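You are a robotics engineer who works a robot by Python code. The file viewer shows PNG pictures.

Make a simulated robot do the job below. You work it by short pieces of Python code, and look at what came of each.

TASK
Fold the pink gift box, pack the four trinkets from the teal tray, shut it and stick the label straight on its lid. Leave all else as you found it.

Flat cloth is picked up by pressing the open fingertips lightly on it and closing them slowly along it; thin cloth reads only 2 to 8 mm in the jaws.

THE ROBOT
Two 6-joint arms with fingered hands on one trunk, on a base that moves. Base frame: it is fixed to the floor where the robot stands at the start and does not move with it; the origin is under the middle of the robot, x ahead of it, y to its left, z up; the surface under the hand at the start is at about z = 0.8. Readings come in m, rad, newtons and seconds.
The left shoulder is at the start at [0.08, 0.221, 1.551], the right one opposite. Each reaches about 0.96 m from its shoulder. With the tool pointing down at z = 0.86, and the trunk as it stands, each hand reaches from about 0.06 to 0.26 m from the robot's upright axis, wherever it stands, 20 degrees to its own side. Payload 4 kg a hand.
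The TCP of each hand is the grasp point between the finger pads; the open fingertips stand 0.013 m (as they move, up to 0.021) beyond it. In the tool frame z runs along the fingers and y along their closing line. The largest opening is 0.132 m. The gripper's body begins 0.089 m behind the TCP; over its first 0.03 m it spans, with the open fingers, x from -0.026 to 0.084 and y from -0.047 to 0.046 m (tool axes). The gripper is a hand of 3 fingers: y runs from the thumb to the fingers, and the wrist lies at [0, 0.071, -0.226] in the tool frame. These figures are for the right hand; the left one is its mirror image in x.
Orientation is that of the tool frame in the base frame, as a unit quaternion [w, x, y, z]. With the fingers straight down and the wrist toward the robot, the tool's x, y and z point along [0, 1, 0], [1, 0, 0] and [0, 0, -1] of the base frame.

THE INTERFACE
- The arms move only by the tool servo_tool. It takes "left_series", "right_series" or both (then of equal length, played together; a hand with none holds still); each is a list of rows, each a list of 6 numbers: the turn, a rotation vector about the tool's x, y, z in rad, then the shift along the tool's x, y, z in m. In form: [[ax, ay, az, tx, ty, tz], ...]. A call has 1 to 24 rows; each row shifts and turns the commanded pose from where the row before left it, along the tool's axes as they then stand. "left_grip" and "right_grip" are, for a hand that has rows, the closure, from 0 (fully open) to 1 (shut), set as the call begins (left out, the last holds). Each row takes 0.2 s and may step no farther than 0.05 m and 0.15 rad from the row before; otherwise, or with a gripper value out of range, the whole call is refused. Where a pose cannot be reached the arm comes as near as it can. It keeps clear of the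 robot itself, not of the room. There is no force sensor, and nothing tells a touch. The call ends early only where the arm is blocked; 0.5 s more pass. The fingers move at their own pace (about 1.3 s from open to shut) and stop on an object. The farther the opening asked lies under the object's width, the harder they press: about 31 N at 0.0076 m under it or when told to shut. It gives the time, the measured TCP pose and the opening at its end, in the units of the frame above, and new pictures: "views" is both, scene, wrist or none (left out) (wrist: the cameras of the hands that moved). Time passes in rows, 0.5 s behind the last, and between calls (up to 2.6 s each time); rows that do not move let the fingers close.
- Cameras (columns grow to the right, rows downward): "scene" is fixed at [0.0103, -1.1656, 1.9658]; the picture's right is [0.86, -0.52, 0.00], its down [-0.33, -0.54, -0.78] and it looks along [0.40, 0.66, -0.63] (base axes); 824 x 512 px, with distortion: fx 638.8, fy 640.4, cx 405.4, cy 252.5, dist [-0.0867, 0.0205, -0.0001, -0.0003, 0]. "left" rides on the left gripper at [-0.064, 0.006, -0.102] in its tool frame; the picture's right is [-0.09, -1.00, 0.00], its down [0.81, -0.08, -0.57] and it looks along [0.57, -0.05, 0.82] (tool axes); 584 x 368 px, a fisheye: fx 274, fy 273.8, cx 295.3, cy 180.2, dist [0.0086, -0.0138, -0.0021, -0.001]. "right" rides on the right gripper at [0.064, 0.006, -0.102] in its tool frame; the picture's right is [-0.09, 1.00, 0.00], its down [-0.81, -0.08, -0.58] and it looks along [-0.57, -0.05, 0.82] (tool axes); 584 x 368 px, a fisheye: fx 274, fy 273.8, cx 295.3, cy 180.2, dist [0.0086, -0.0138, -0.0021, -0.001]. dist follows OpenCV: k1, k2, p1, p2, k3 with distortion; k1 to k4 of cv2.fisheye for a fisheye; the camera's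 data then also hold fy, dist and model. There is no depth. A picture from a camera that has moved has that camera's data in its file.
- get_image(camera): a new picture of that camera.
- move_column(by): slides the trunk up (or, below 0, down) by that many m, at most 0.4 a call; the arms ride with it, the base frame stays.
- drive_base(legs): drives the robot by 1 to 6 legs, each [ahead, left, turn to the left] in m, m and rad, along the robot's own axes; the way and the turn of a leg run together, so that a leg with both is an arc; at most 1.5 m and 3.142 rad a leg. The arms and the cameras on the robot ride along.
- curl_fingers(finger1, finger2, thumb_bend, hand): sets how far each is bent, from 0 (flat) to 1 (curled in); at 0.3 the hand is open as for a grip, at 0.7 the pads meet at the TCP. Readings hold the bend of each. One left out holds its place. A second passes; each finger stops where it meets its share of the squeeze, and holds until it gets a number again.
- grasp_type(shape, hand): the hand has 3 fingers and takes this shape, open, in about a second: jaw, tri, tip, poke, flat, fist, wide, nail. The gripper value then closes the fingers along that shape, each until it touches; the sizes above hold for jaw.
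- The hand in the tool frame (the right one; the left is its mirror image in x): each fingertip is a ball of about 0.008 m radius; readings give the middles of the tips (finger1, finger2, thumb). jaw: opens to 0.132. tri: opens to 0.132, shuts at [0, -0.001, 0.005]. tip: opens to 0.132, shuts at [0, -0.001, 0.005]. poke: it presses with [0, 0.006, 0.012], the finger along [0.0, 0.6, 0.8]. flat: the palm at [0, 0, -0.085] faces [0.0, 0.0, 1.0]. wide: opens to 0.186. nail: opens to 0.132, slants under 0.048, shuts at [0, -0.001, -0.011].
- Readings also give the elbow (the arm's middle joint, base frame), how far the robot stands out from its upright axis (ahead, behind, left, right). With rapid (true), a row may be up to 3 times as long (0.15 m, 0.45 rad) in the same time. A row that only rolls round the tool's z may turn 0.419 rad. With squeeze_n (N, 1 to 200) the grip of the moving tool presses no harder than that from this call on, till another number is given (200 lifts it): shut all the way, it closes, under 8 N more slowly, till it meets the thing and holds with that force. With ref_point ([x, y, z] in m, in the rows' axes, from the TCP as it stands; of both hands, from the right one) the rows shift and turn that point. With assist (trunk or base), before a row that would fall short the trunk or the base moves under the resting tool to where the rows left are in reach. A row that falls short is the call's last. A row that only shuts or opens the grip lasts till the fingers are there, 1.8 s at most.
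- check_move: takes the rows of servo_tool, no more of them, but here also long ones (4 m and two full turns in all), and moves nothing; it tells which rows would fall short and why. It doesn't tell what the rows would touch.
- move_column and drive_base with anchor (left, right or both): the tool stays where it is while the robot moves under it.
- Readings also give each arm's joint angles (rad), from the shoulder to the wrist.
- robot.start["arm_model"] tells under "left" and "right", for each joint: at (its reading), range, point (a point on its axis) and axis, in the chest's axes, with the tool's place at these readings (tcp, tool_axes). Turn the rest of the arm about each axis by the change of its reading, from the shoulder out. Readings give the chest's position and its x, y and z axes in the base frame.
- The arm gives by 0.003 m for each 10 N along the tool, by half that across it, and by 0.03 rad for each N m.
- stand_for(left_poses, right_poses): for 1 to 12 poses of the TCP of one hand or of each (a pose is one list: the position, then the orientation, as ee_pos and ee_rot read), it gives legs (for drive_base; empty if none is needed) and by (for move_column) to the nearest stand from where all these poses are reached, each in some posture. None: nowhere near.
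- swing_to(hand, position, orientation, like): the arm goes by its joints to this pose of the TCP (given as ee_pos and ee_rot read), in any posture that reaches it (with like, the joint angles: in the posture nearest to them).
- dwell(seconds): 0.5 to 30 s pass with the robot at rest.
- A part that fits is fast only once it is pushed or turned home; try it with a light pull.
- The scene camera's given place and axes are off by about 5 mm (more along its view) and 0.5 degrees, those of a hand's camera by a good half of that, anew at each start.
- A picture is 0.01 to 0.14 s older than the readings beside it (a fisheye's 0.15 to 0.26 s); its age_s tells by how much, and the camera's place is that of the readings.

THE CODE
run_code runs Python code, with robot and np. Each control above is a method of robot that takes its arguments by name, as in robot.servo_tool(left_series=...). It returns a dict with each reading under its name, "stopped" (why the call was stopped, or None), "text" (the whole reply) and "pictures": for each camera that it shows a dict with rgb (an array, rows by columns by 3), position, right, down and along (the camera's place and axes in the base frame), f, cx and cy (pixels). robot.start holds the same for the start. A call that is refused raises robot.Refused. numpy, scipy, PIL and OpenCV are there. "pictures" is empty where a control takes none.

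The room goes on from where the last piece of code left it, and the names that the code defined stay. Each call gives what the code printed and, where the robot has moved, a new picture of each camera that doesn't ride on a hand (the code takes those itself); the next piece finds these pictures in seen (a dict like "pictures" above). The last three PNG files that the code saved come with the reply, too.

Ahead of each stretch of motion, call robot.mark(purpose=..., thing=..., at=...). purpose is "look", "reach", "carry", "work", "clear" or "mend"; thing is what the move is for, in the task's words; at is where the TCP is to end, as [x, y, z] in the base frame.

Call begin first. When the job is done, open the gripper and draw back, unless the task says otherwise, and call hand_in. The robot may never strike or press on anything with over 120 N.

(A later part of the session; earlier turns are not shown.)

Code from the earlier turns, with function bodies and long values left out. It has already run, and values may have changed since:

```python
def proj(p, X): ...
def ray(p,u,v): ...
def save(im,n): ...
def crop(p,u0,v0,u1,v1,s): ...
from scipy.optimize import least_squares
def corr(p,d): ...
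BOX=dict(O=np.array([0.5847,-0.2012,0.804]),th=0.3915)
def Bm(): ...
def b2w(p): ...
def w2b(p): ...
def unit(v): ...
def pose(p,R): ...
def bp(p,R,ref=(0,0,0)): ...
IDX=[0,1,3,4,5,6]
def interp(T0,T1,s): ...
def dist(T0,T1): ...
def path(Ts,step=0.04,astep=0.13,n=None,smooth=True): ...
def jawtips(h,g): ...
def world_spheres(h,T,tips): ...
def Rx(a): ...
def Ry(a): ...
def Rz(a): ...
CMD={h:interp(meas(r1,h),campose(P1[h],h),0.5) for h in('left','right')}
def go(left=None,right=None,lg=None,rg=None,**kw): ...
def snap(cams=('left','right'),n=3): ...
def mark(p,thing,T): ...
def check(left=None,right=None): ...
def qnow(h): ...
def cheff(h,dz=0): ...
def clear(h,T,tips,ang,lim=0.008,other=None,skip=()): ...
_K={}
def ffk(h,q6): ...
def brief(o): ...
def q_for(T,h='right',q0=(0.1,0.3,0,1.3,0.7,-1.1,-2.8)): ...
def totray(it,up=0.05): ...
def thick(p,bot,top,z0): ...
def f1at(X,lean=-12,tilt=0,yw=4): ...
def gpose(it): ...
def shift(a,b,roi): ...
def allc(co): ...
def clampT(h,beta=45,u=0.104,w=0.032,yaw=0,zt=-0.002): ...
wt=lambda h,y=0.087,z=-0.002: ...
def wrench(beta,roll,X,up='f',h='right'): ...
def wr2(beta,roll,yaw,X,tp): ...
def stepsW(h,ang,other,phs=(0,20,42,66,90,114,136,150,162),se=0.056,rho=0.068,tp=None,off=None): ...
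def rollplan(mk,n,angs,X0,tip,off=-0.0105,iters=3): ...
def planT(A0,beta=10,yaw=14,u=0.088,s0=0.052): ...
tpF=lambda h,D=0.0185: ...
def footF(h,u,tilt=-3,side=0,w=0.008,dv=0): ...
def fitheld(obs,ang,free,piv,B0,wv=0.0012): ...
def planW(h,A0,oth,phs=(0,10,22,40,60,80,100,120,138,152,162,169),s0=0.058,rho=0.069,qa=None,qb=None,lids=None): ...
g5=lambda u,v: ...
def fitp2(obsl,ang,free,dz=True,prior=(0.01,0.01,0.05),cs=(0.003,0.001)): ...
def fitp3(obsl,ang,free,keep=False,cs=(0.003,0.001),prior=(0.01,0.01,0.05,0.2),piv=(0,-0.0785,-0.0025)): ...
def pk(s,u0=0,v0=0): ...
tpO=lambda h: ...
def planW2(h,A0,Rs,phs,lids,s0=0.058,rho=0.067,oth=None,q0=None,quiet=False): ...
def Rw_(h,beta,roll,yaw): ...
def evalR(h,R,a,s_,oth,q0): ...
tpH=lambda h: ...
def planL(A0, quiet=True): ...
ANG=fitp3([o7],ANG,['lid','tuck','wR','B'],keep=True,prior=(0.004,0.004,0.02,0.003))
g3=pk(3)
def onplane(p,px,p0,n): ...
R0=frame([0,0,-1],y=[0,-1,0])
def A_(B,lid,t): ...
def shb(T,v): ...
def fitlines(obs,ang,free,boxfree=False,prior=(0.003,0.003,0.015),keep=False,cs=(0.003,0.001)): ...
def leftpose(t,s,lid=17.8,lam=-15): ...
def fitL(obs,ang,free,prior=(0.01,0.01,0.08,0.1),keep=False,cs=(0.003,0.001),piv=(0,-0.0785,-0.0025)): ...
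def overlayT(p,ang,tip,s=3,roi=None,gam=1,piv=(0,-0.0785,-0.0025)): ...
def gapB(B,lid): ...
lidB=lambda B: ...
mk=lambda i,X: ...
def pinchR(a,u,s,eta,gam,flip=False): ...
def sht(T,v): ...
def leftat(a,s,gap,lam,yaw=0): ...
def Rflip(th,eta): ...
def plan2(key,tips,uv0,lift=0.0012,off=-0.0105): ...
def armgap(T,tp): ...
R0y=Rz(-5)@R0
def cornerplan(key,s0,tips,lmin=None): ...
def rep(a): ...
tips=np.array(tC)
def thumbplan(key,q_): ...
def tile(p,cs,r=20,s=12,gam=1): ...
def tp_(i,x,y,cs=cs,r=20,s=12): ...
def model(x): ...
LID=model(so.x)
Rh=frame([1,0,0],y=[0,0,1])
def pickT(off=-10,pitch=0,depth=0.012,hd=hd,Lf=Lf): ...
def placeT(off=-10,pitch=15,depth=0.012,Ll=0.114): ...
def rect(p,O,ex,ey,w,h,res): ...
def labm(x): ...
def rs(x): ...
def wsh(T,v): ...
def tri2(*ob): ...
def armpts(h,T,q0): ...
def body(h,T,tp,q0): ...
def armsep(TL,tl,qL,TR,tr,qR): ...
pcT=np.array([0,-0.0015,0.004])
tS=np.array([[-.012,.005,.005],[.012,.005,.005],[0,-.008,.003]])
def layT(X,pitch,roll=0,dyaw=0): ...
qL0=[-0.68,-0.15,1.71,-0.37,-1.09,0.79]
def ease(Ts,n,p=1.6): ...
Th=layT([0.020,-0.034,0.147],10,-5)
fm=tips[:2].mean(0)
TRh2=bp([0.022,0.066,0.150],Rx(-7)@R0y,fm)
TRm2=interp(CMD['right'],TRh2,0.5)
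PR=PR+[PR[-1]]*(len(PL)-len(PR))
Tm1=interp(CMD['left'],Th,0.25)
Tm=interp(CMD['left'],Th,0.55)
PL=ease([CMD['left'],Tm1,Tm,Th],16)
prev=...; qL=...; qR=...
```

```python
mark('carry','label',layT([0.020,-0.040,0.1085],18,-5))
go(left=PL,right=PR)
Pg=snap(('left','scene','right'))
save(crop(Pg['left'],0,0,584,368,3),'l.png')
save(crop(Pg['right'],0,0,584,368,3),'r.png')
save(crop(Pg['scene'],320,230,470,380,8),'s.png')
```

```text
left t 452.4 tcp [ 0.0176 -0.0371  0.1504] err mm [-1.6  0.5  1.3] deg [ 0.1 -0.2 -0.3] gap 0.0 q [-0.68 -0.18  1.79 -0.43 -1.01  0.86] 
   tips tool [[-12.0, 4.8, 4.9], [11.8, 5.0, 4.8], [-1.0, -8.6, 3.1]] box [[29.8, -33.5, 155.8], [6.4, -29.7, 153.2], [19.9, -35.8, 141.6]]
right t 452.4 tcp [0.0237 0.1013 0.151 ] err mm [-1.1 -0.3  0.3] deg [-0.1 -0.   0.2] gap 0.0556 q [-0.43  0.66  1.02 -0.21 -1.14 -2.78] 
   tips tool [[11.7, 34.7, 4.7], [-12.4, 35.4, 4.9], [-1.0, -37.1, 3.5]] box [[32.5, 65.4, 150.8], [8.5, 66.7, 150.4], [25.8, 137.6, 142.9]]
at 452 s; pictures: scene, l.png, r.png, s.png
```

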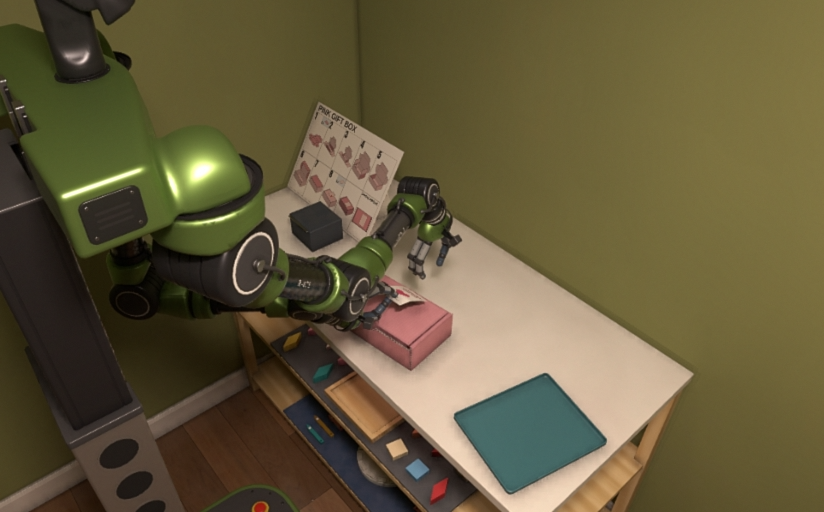

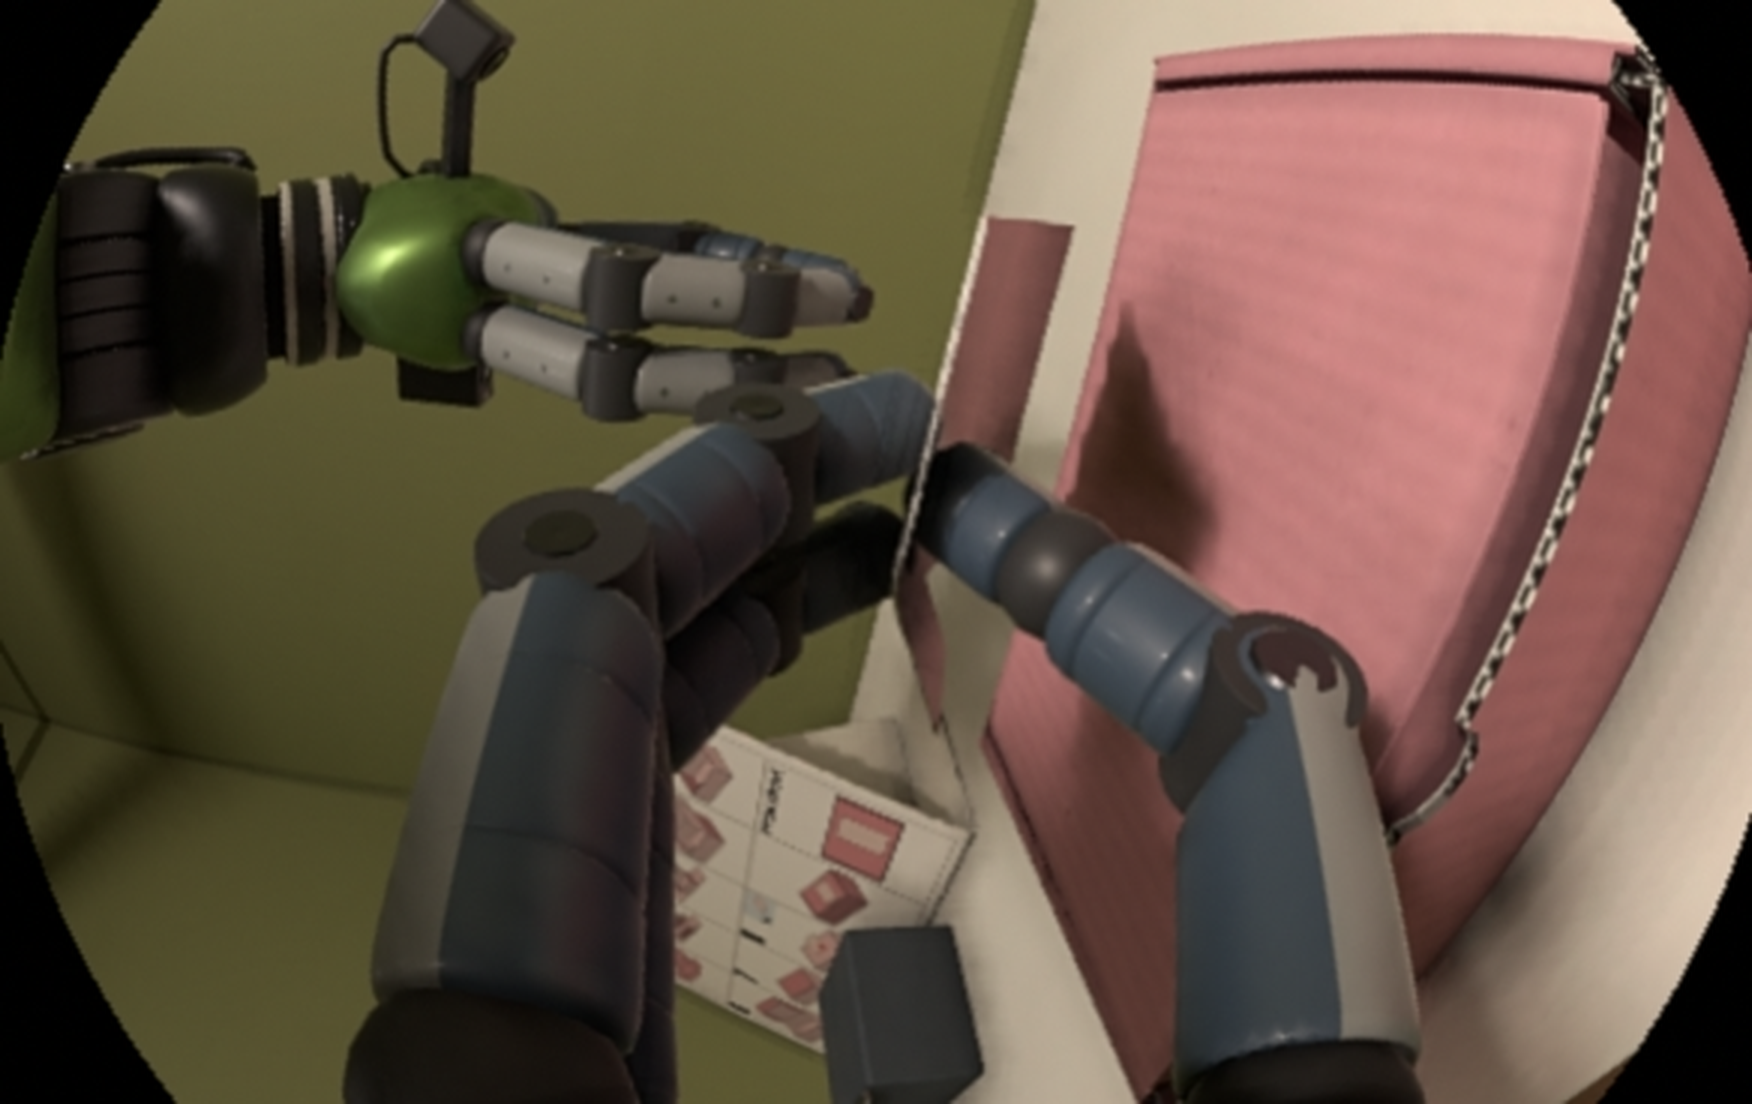

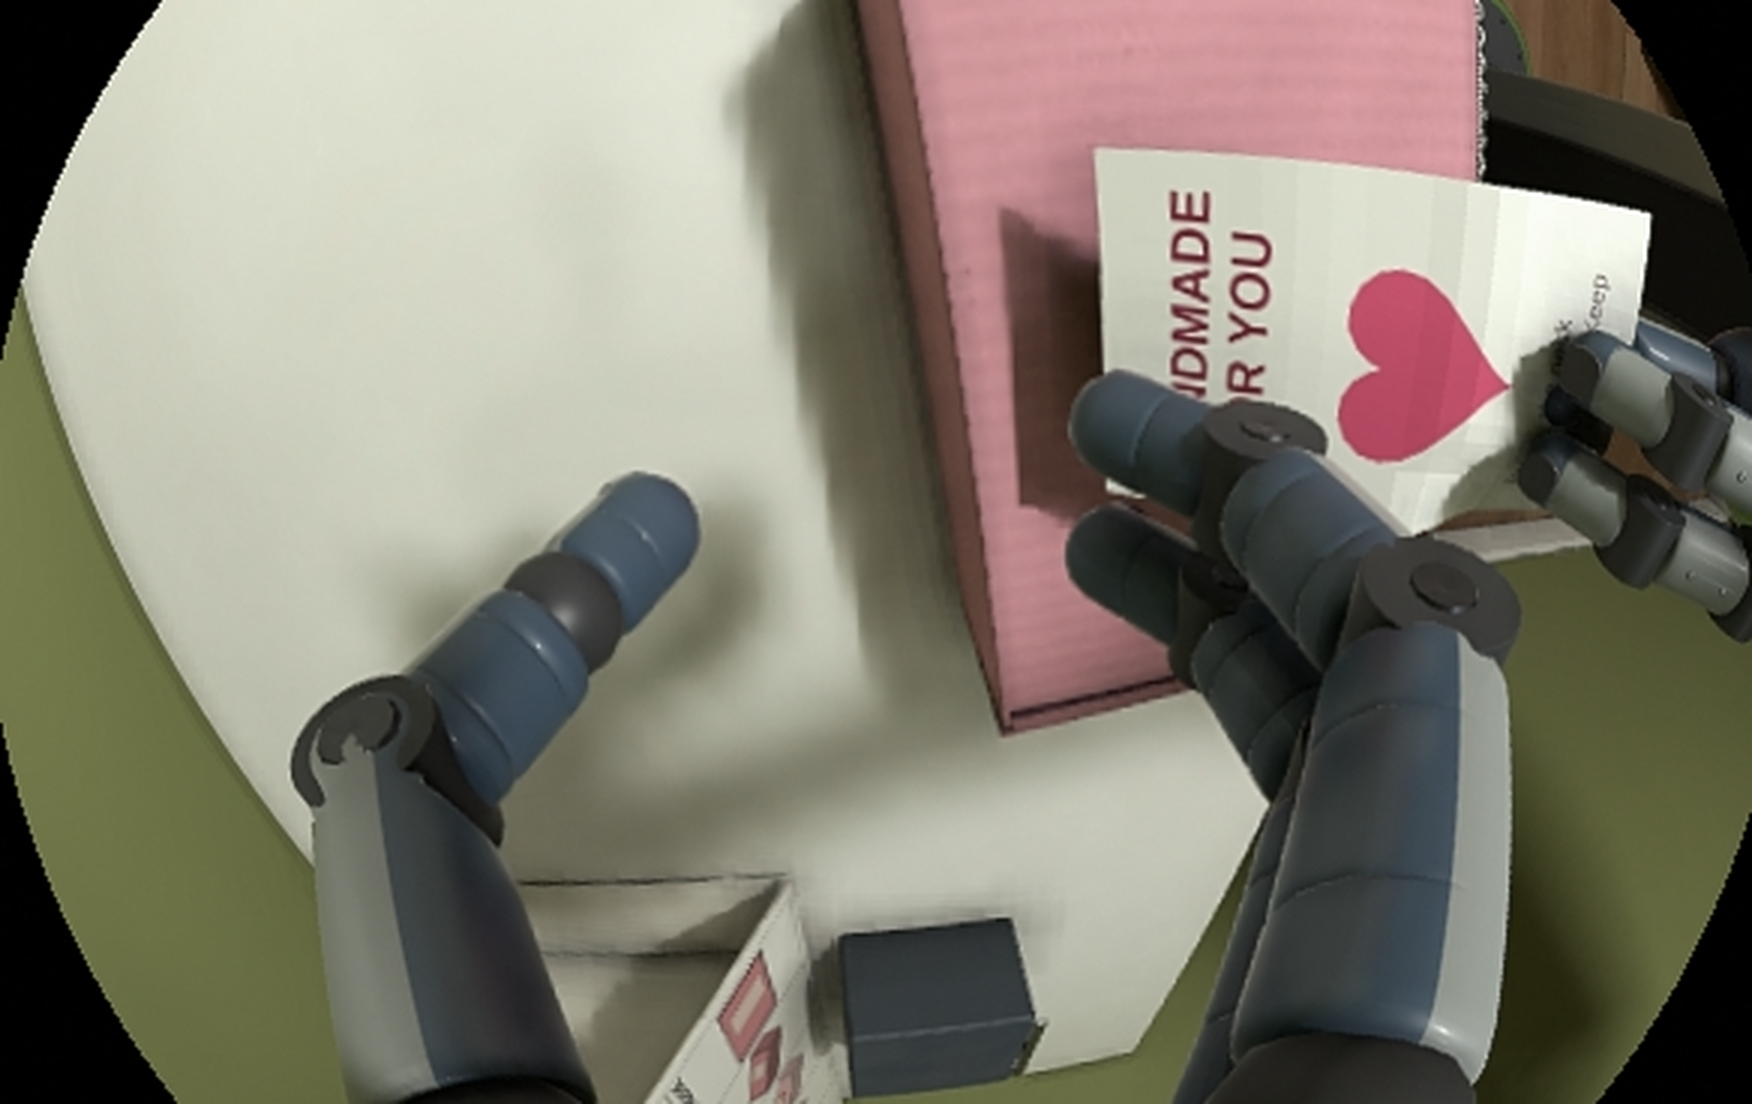

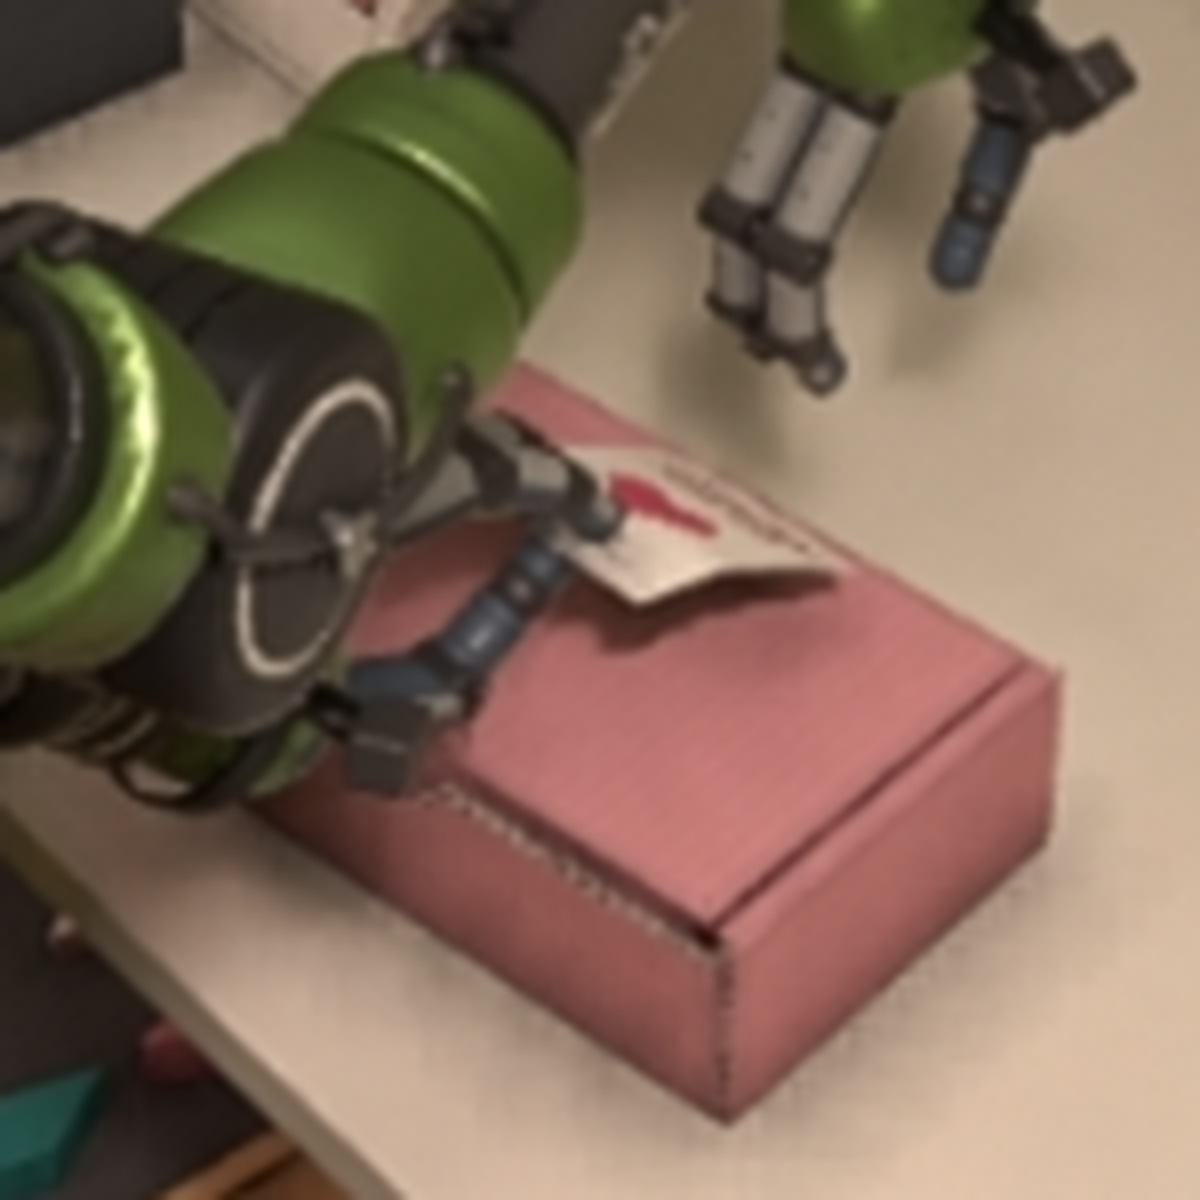

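```python
csR=[(365,50),(550,71),(372,162),(336,240),(301,20),(492,40),(320,135),(470,178)]
csL=[(357,76),(328,73),(385,26),(535,32),(329,246),(312,243),(385,362),(546,20)]
save(tile(Pg['right'],csR,gam=0.9),'r.png')
csL=[(u,min(max(v,20),348)) for u,v in csL]
save(tile(Pg['left'],csL,gam=0.8),'l.png')
save(crop(Pg['scene'],385,275,435,315,24),'s.png')
```

```text
at 452 s; pictures: r.png, l.png, s.png
```

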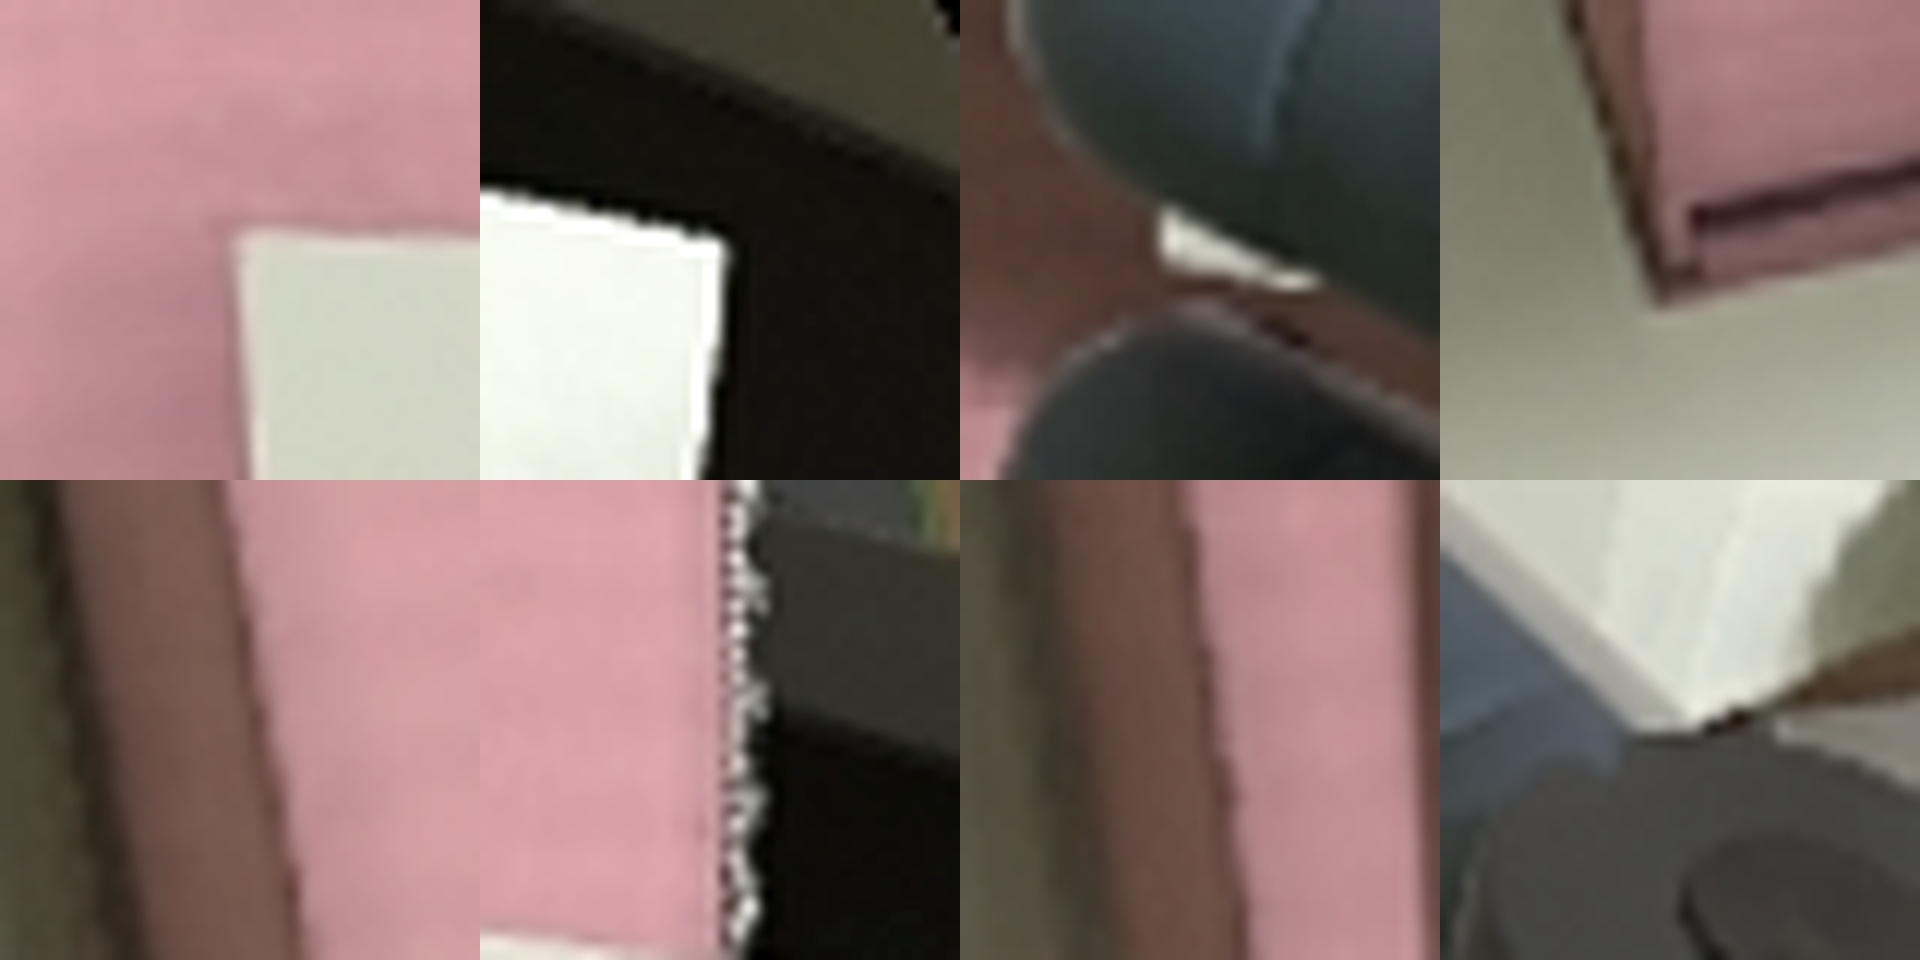

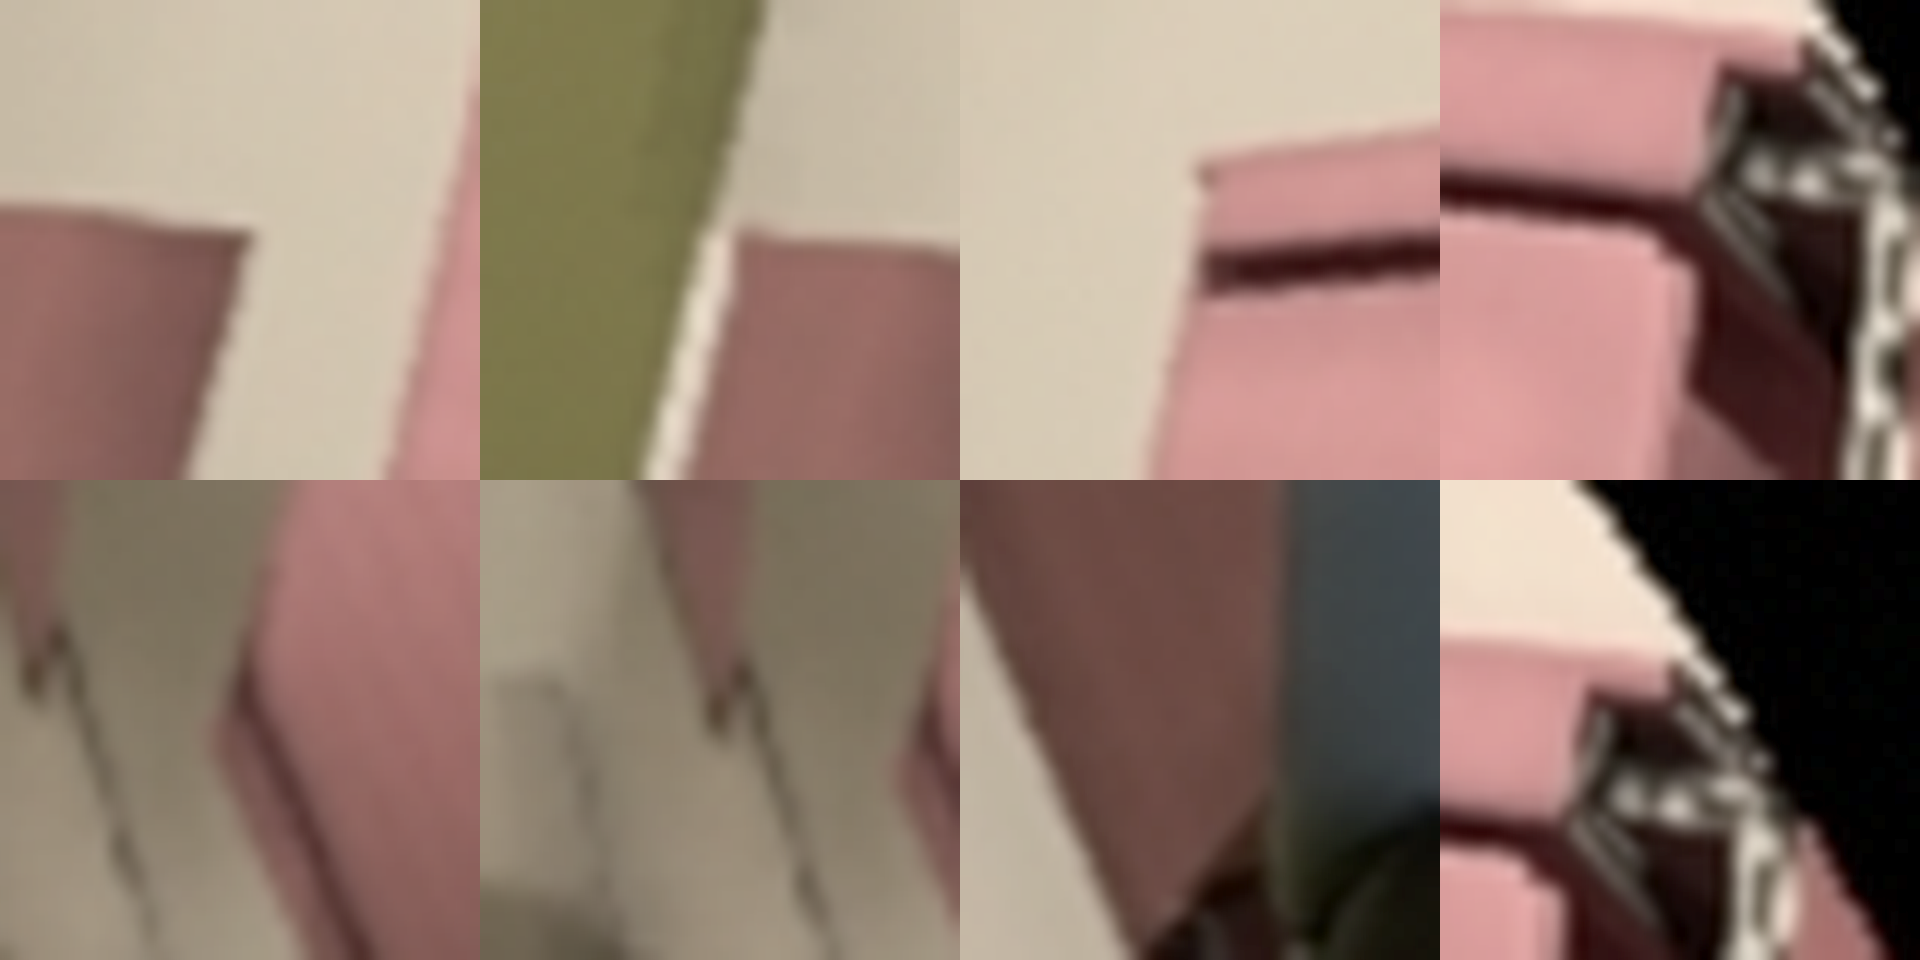

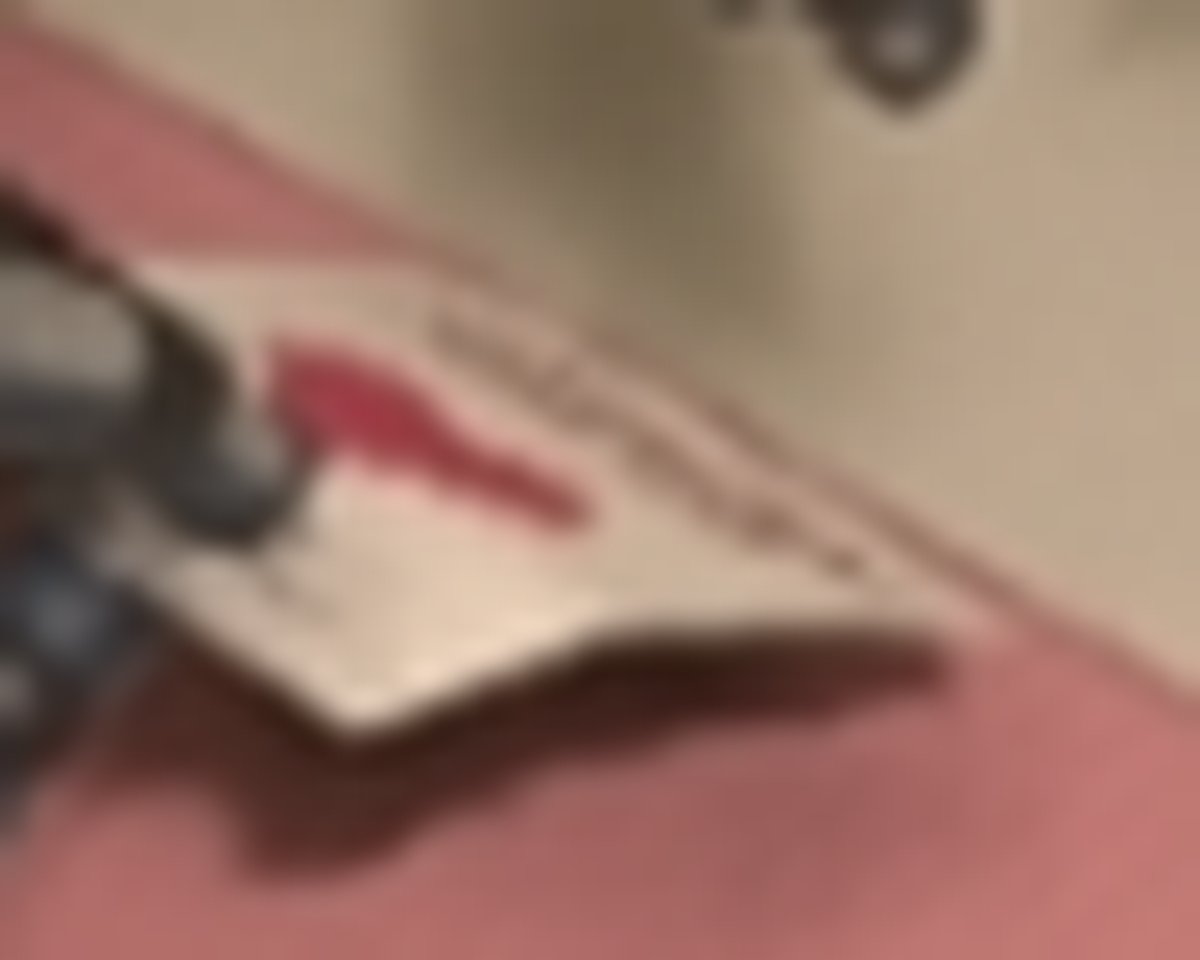

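```python
def bundle(pics,ob,U0,extra=None,keep=False):
    """ob: (cam index, point name or (nameA,nameB) edge, pixel); unknown points in U0; box points in LID"""
    O0=BOX['O'].copy();t0=BOX['th'];ks=list(U0);n=len(pics)
    x0=np.r_[np.zeros(3+6*n),np.ravel([U0[k] for k in ks])]
    pri=np.r_[.002,.002,.01,np.tile([.003]*3+[.0015]*3,n),[.03]*(3*len(ks))]
    def rs(x):
        BOX['O']=O0+[x[0],x[1],0];BOX['th']=t0+x[2];pc=[corr(p,x[3+6*k:9+6*k]) for k,p in enumerate(pics)]
        m={k:np.array(v,float) for k,v in LID.items()};m.update({k:x[3+6*n+3*j:6+6*n+3*j] for j,k in enumerate(ks)});out=[];e=[]
        for k,nm_,px in ob:
            p=pc[k]
            if isinstance(nm_,str): dd=proj(p,b2w(m[nm_]))-px;out+=list(dd);e.append(np.hypot(*dd))
            else:
                nn=unit(np.cross(b2w(m[nm_[0]])-p['position'],b2w(m[nm_[1]])-p['position']));dd=unit(ray(p,*px))@nn*p['f'];out.append(dd);e.append(dd)
        rs.e=np.array(e);rs.m=m;rs.pc=pc
        return np.r_[np.array(out)*1.5,(x-x0)/pri,extra(m) if extra else []]
    so=least_squares(rs,x0,x_scale='jac',loss='soft_l1');rs(so.x)
    print('box moved',((BOX['O']-O0)@Bm()*1000).round(1),'th %.2f'%np.degrees(BOX['th']),'res',rs.e.round(1));print({k:rs.m[k].round(4).tolist() for k in ks})
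    bundle.pc=rs.pc;bundle.box=dict(BOX)
    if not keep: BOX.update(O=O0,th=t0)
    return {k:rs.m[k] for k in ks}
tR=lambda i,x,y:tp_(i,x,y,csR);tL=lambda i,x,y:tp_(i,x,y,csL);s24=pk(24,385,275);s8b=pk(8,320,230)
ob=[(0,'BR',tR(0,233,230)),(0,'FR',tR(1,730,243)),(0,'BL',tR(2,1163,268)),(0,'lBL',tR(3,1690,210)),(0,'wBL',tR(3,1657,305)),
(0,('lBR','lBL'),tR(4,258,700)),(0,('lBR','lBL'),tR(6,1220,720)),(0,('lFR','lFL'),tR(5,708,720)),
(1,'BR',tL(0,257,233)),(1,'FR',tL(1,712,230)),(1,'lBR',tL(2,1200,295)),(1,'wBR',tL(2,1197,162)),(1,'lFR',tL(3,1660,238)),(1,'wFR',tL(3,1803,38)),(1,'lBL',tL(4,250,660)),(1,'wBL',tL(4,210,750)),(1,'lFL',g3(1143,1098)),
(2,'FR',s24(350,748)),(2,'BR',s24(1010,635)),(2,'BL',s24(440,262)),(2,'bFR',s8b(730,1126)),(2,'bBR',s8b(1047,843)),(2,'wBR',s8b(1062,670)),(2,'lFR',s8b(708,925)),(2,'lBR',s8b(1024,660))]
U=bundle([Pg['right'],Pg['left'],Pg['scene']],ob,dict(BR=[0.058,0.057,0.095],BL=[-0.019,0.057,0.095],FR=[0.058,-0.045,0.147]),extra=lambda m:[(np.linalg.norm(m['BR']-m['BL'])-0.0772)/0.001])
e=U['BR']-U['BL'];print('far edge yaw',np.degrees(np.arctan2(e[1],e[0])),'roll',np.degrees(np.arctan2(e[2],e[0])),'len',np.linalg.norm(e),'mid',(U['BR']+U['BL'])/2)
e=U['BR']-U['FR'];print('right edge yaw',np.degrees(np.arctan2(-e[0],e[1])),np.linalg.norm(e))
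```

```text
box moved [-0.3  0.6  0. ] th 18.00 res [ 0.3  1.2  0.3  0.5  0.9  1.   1.1 -0.8  0.6  0.4  1.   0.2  1.8  1.5  0.9  0.8  1.5  0.2  0.2  1.   0.6  0.9  0.5  0.2  0.5]
{'BR': [0.064, 0.0471, 0.0996], 'BL': [-0.0127, 0.0499, 0.1009], 'FR': [0.0613, -0.052, 0.1551]}
far edge yaw -2.0538271545557896 roll -0.9502076327488134 len 0.07674592278081215 mid [0.0257 0.0485 0.1003]
right edge yaw -1.5701661134013722 0.11367101422623328
at 452 s; pictures: none, as the robot has not moved
```

```python
def movepts(T,X0,X1,Rb=np.eye(3)):
    Rw=Bm()@Rb@Bm().T;T2=T.copy();T2[:3,:3]=Rw@T[:3,:3];T2[:3,3]=b2w(np.array(X1,float))+Rw@(T[:3,3]-b2w(np.array(X0,float)));return T2
fmid=(U['BR']+U['BL'])/2
Th2=movepts(CMD['left'],fmid,[0.020,0.0575,0.0800],Rz(1.8)@Ry(-0.5))
print(brief(clear('left',Th2,tS,ANG,0.03)),w2b(Th2[:3,3]+Th2[:3,:3]@pcT))
TRh3=bp([0.022,0.060,0.128],Rx(-7)@R0y,fm)
print(armsep(Th2,tS,qnow('left')[IDX],TRh3,tips,qnow('right')[IDX])[:3])
PL=ease([CMD['left'],Th2],4);PR=ease([CMD['right'],TRh3],4)
go(left=PL,right=PR)
Ph=snap(('left','scene','right'))
save(crop(Ph['left'],0,0,584,368,3),'l.png')
save(crop(Ph['right'],0,0,584,368,3),'r.png')
save(crop(Ph['scene'],320,230,470,380,8),'s.png')
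```

```text
F:th_1=11@None lid:th_1=9@None tuck:th_1=9@None [ 0.0165 -0.0251  0.1267]
(60, 'fore', 'fore')
left t 453.9 tcp [ 0.0151 -0.0293  0.1312] err mm [-0.6 -0.5  2.4] deg [-0.2 -0.3 -0.2] gap 0.0 q [-0.67 -0.16  1.71 -0.45 -0.96  0.92] 
   tips tool [[-12.0, 4.8, 4.9], [11.8, 5.0, 4.8], [-1.0, -8.6, 3.1]] box [[27.2, -25.2, 136.7], [3.7, -22.3, 133.8], [17.5, -27.9, 122.4]]
right t 453.9 tcp [0.0253 0.0969 0.1285] err mm [ 0.4  1.3 -0.2] deg [ 0.  -0.1  0.2] gap 0.0556 q [-0.43  0.64  1.   -0.21 -1.09 -2.77] 
   tips tool [[11.7, 34.7, 4.7], [-12.4, 35.4, 4.9], [-1.0, -37.1, 3.5]] box [[34.1, 61.1, 128.2], [10.0, 62.3, 127.8], [27.4, 133.3, 120.5]]
at 454 s; pictures: scene, l.png, r.png, s.png
```

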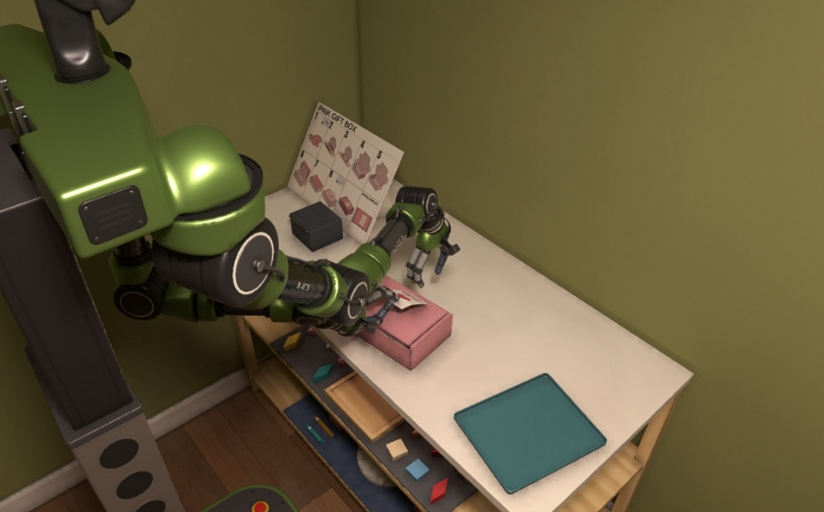

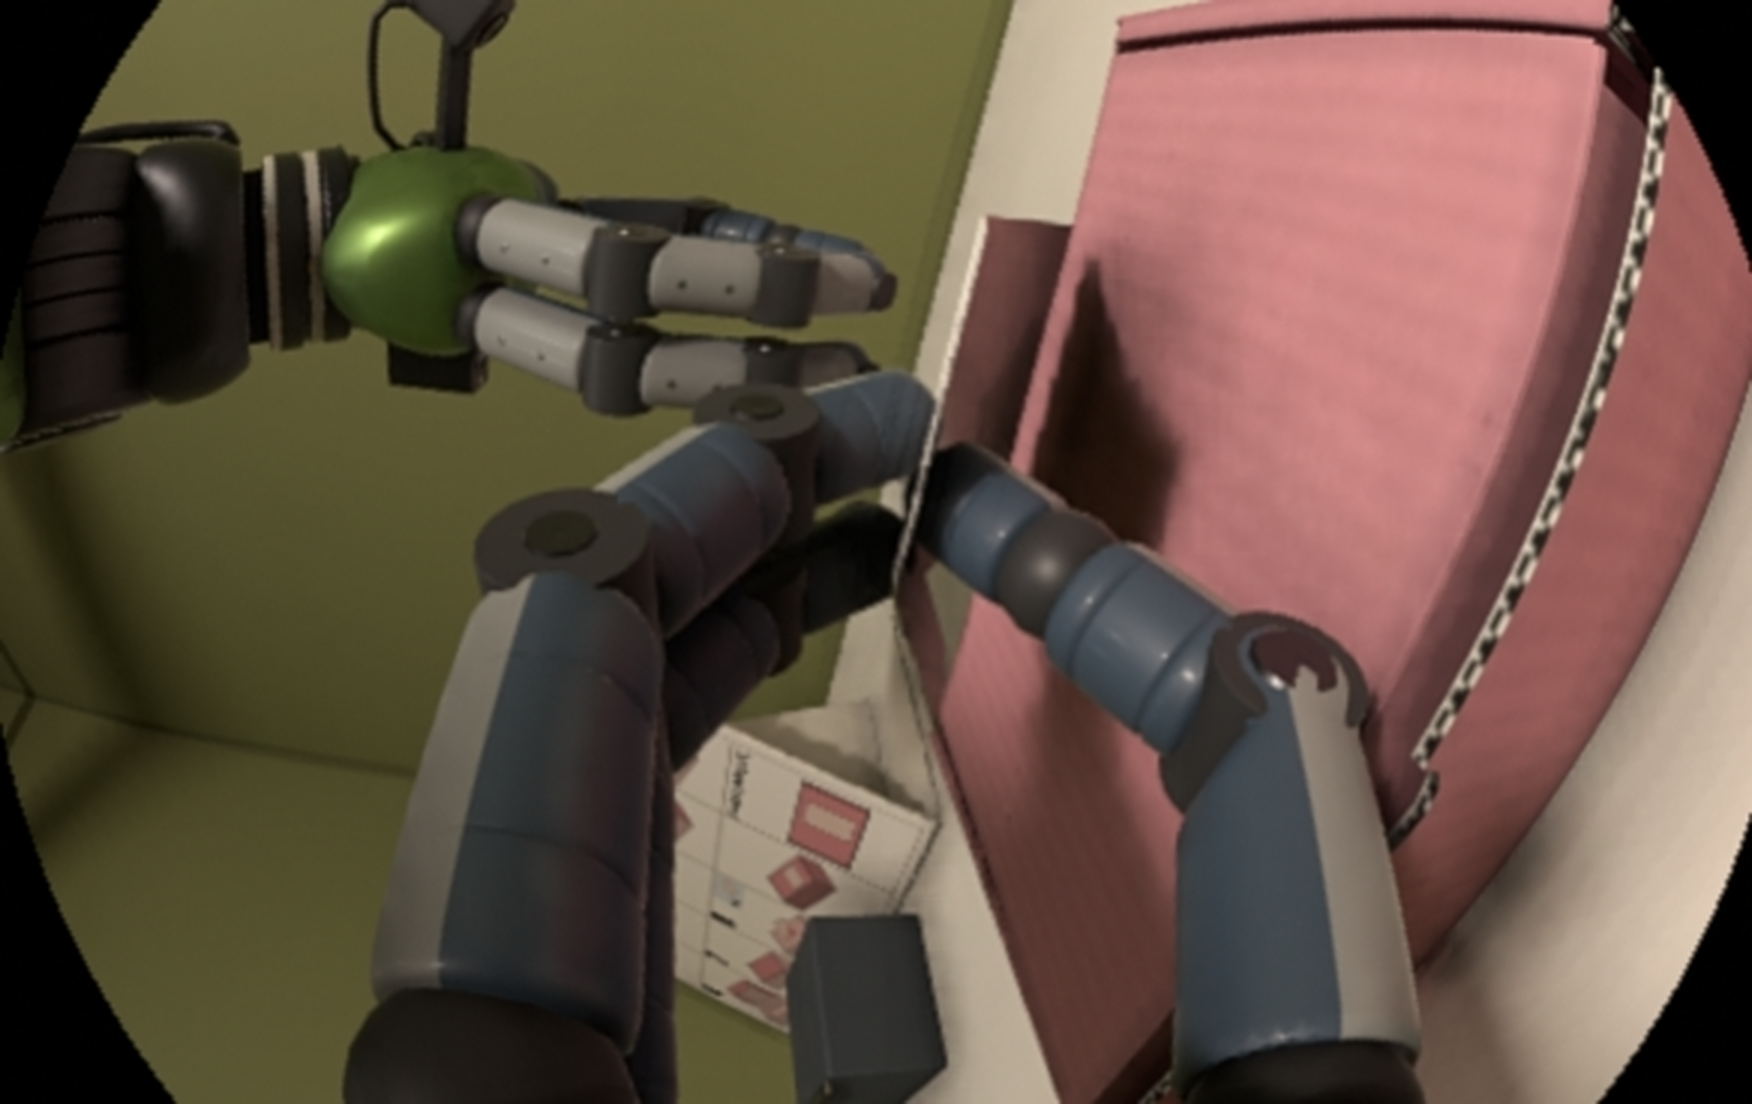

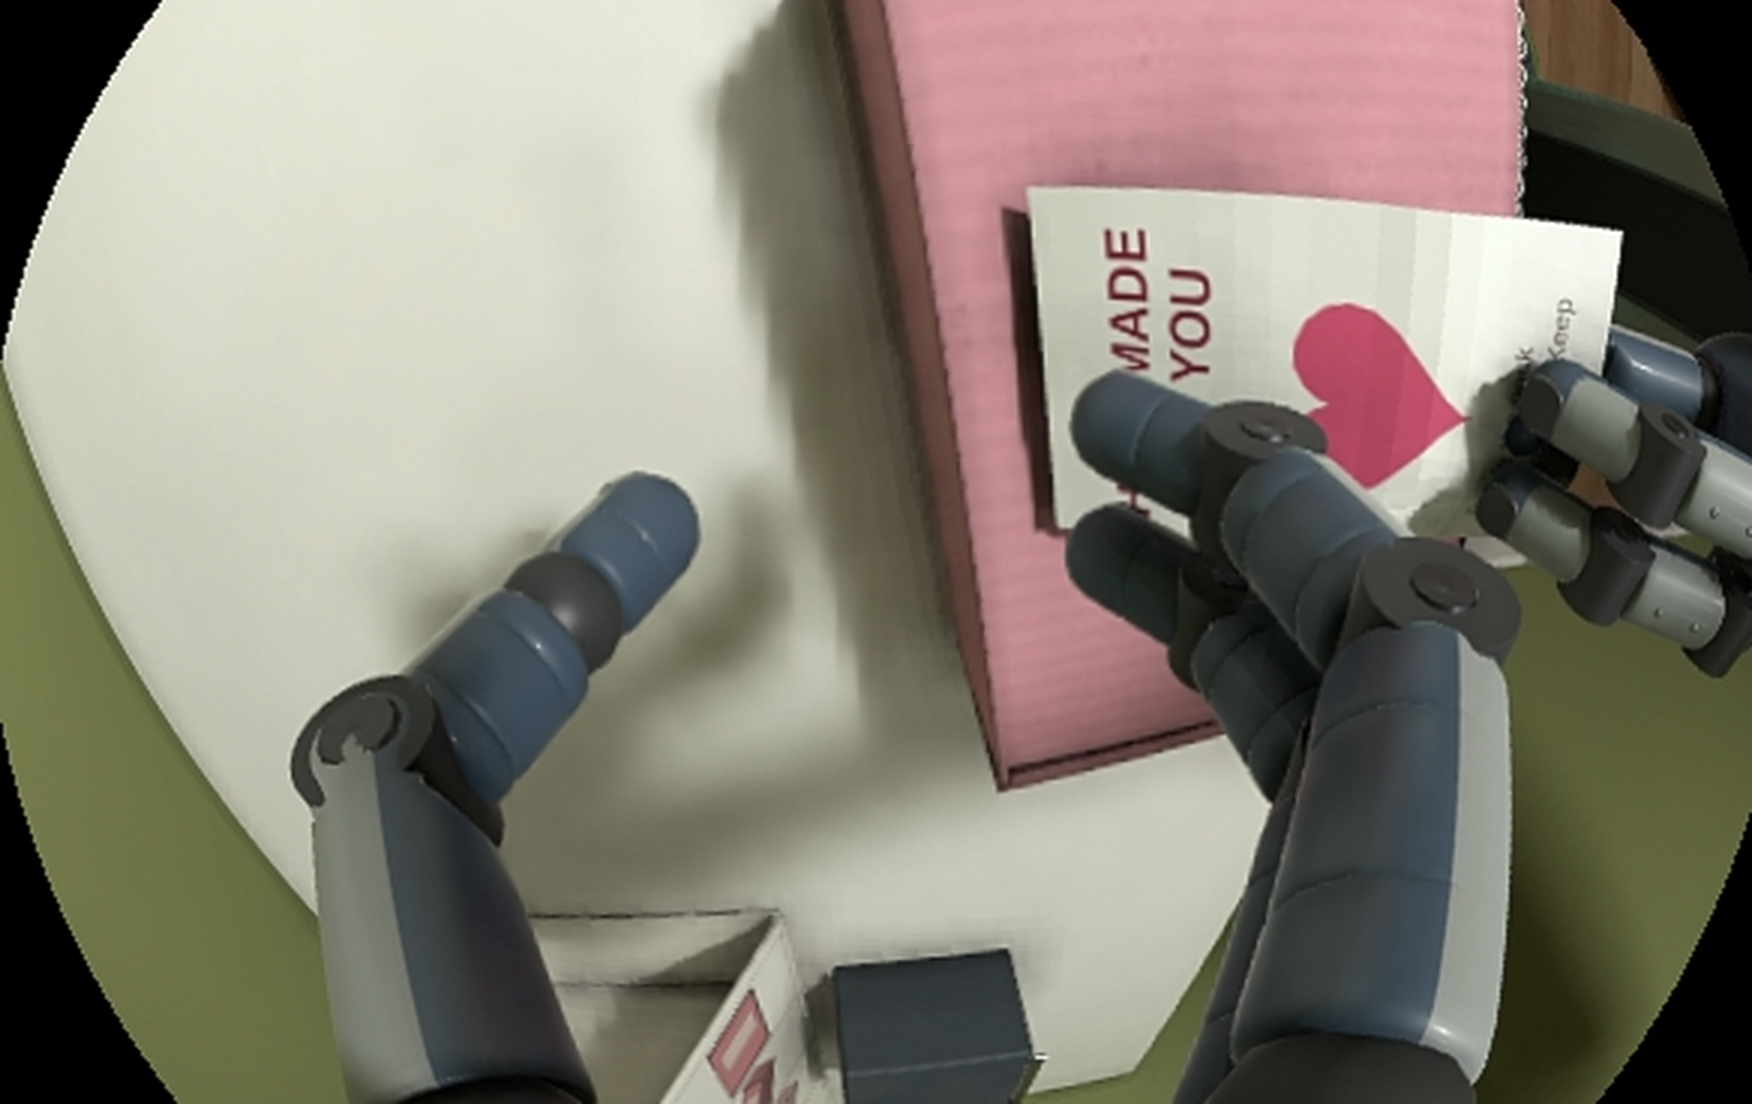

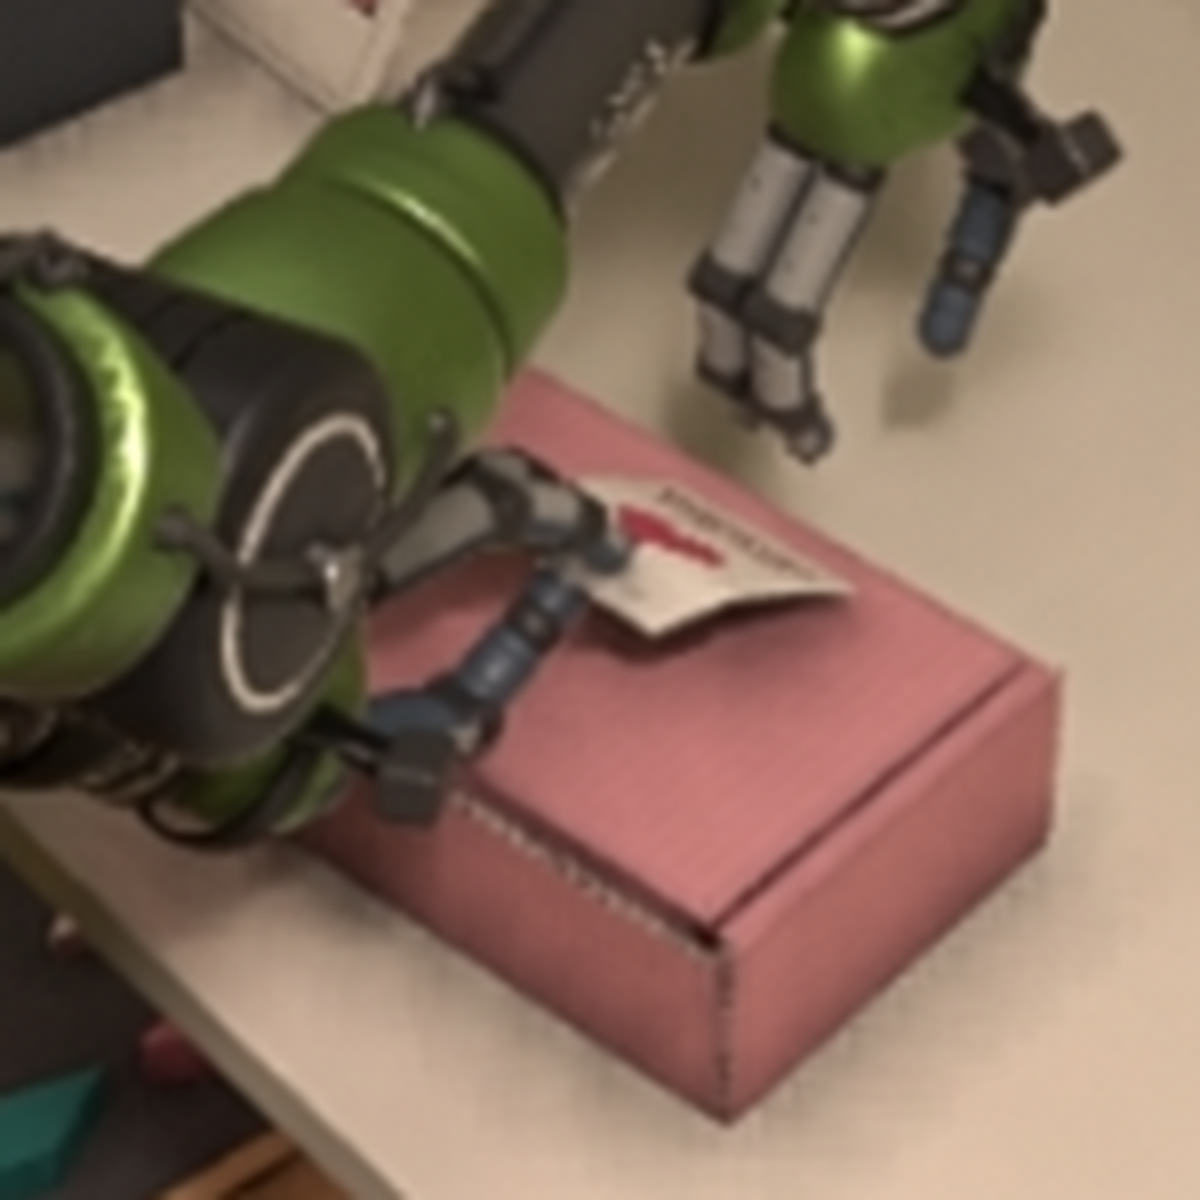

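```python
csR=[(342,62),(540,77),(352,175),(336,258),(296,20),(505,35),(319,140),(400,243)]
save(tile(Ph['right'],csR,gam=0.9),'r.png')
save(crop(Ph['scene'],385,280,435,320,24),'s.png')
```

```text
at 454 s; pictures: r.png, s.png
```

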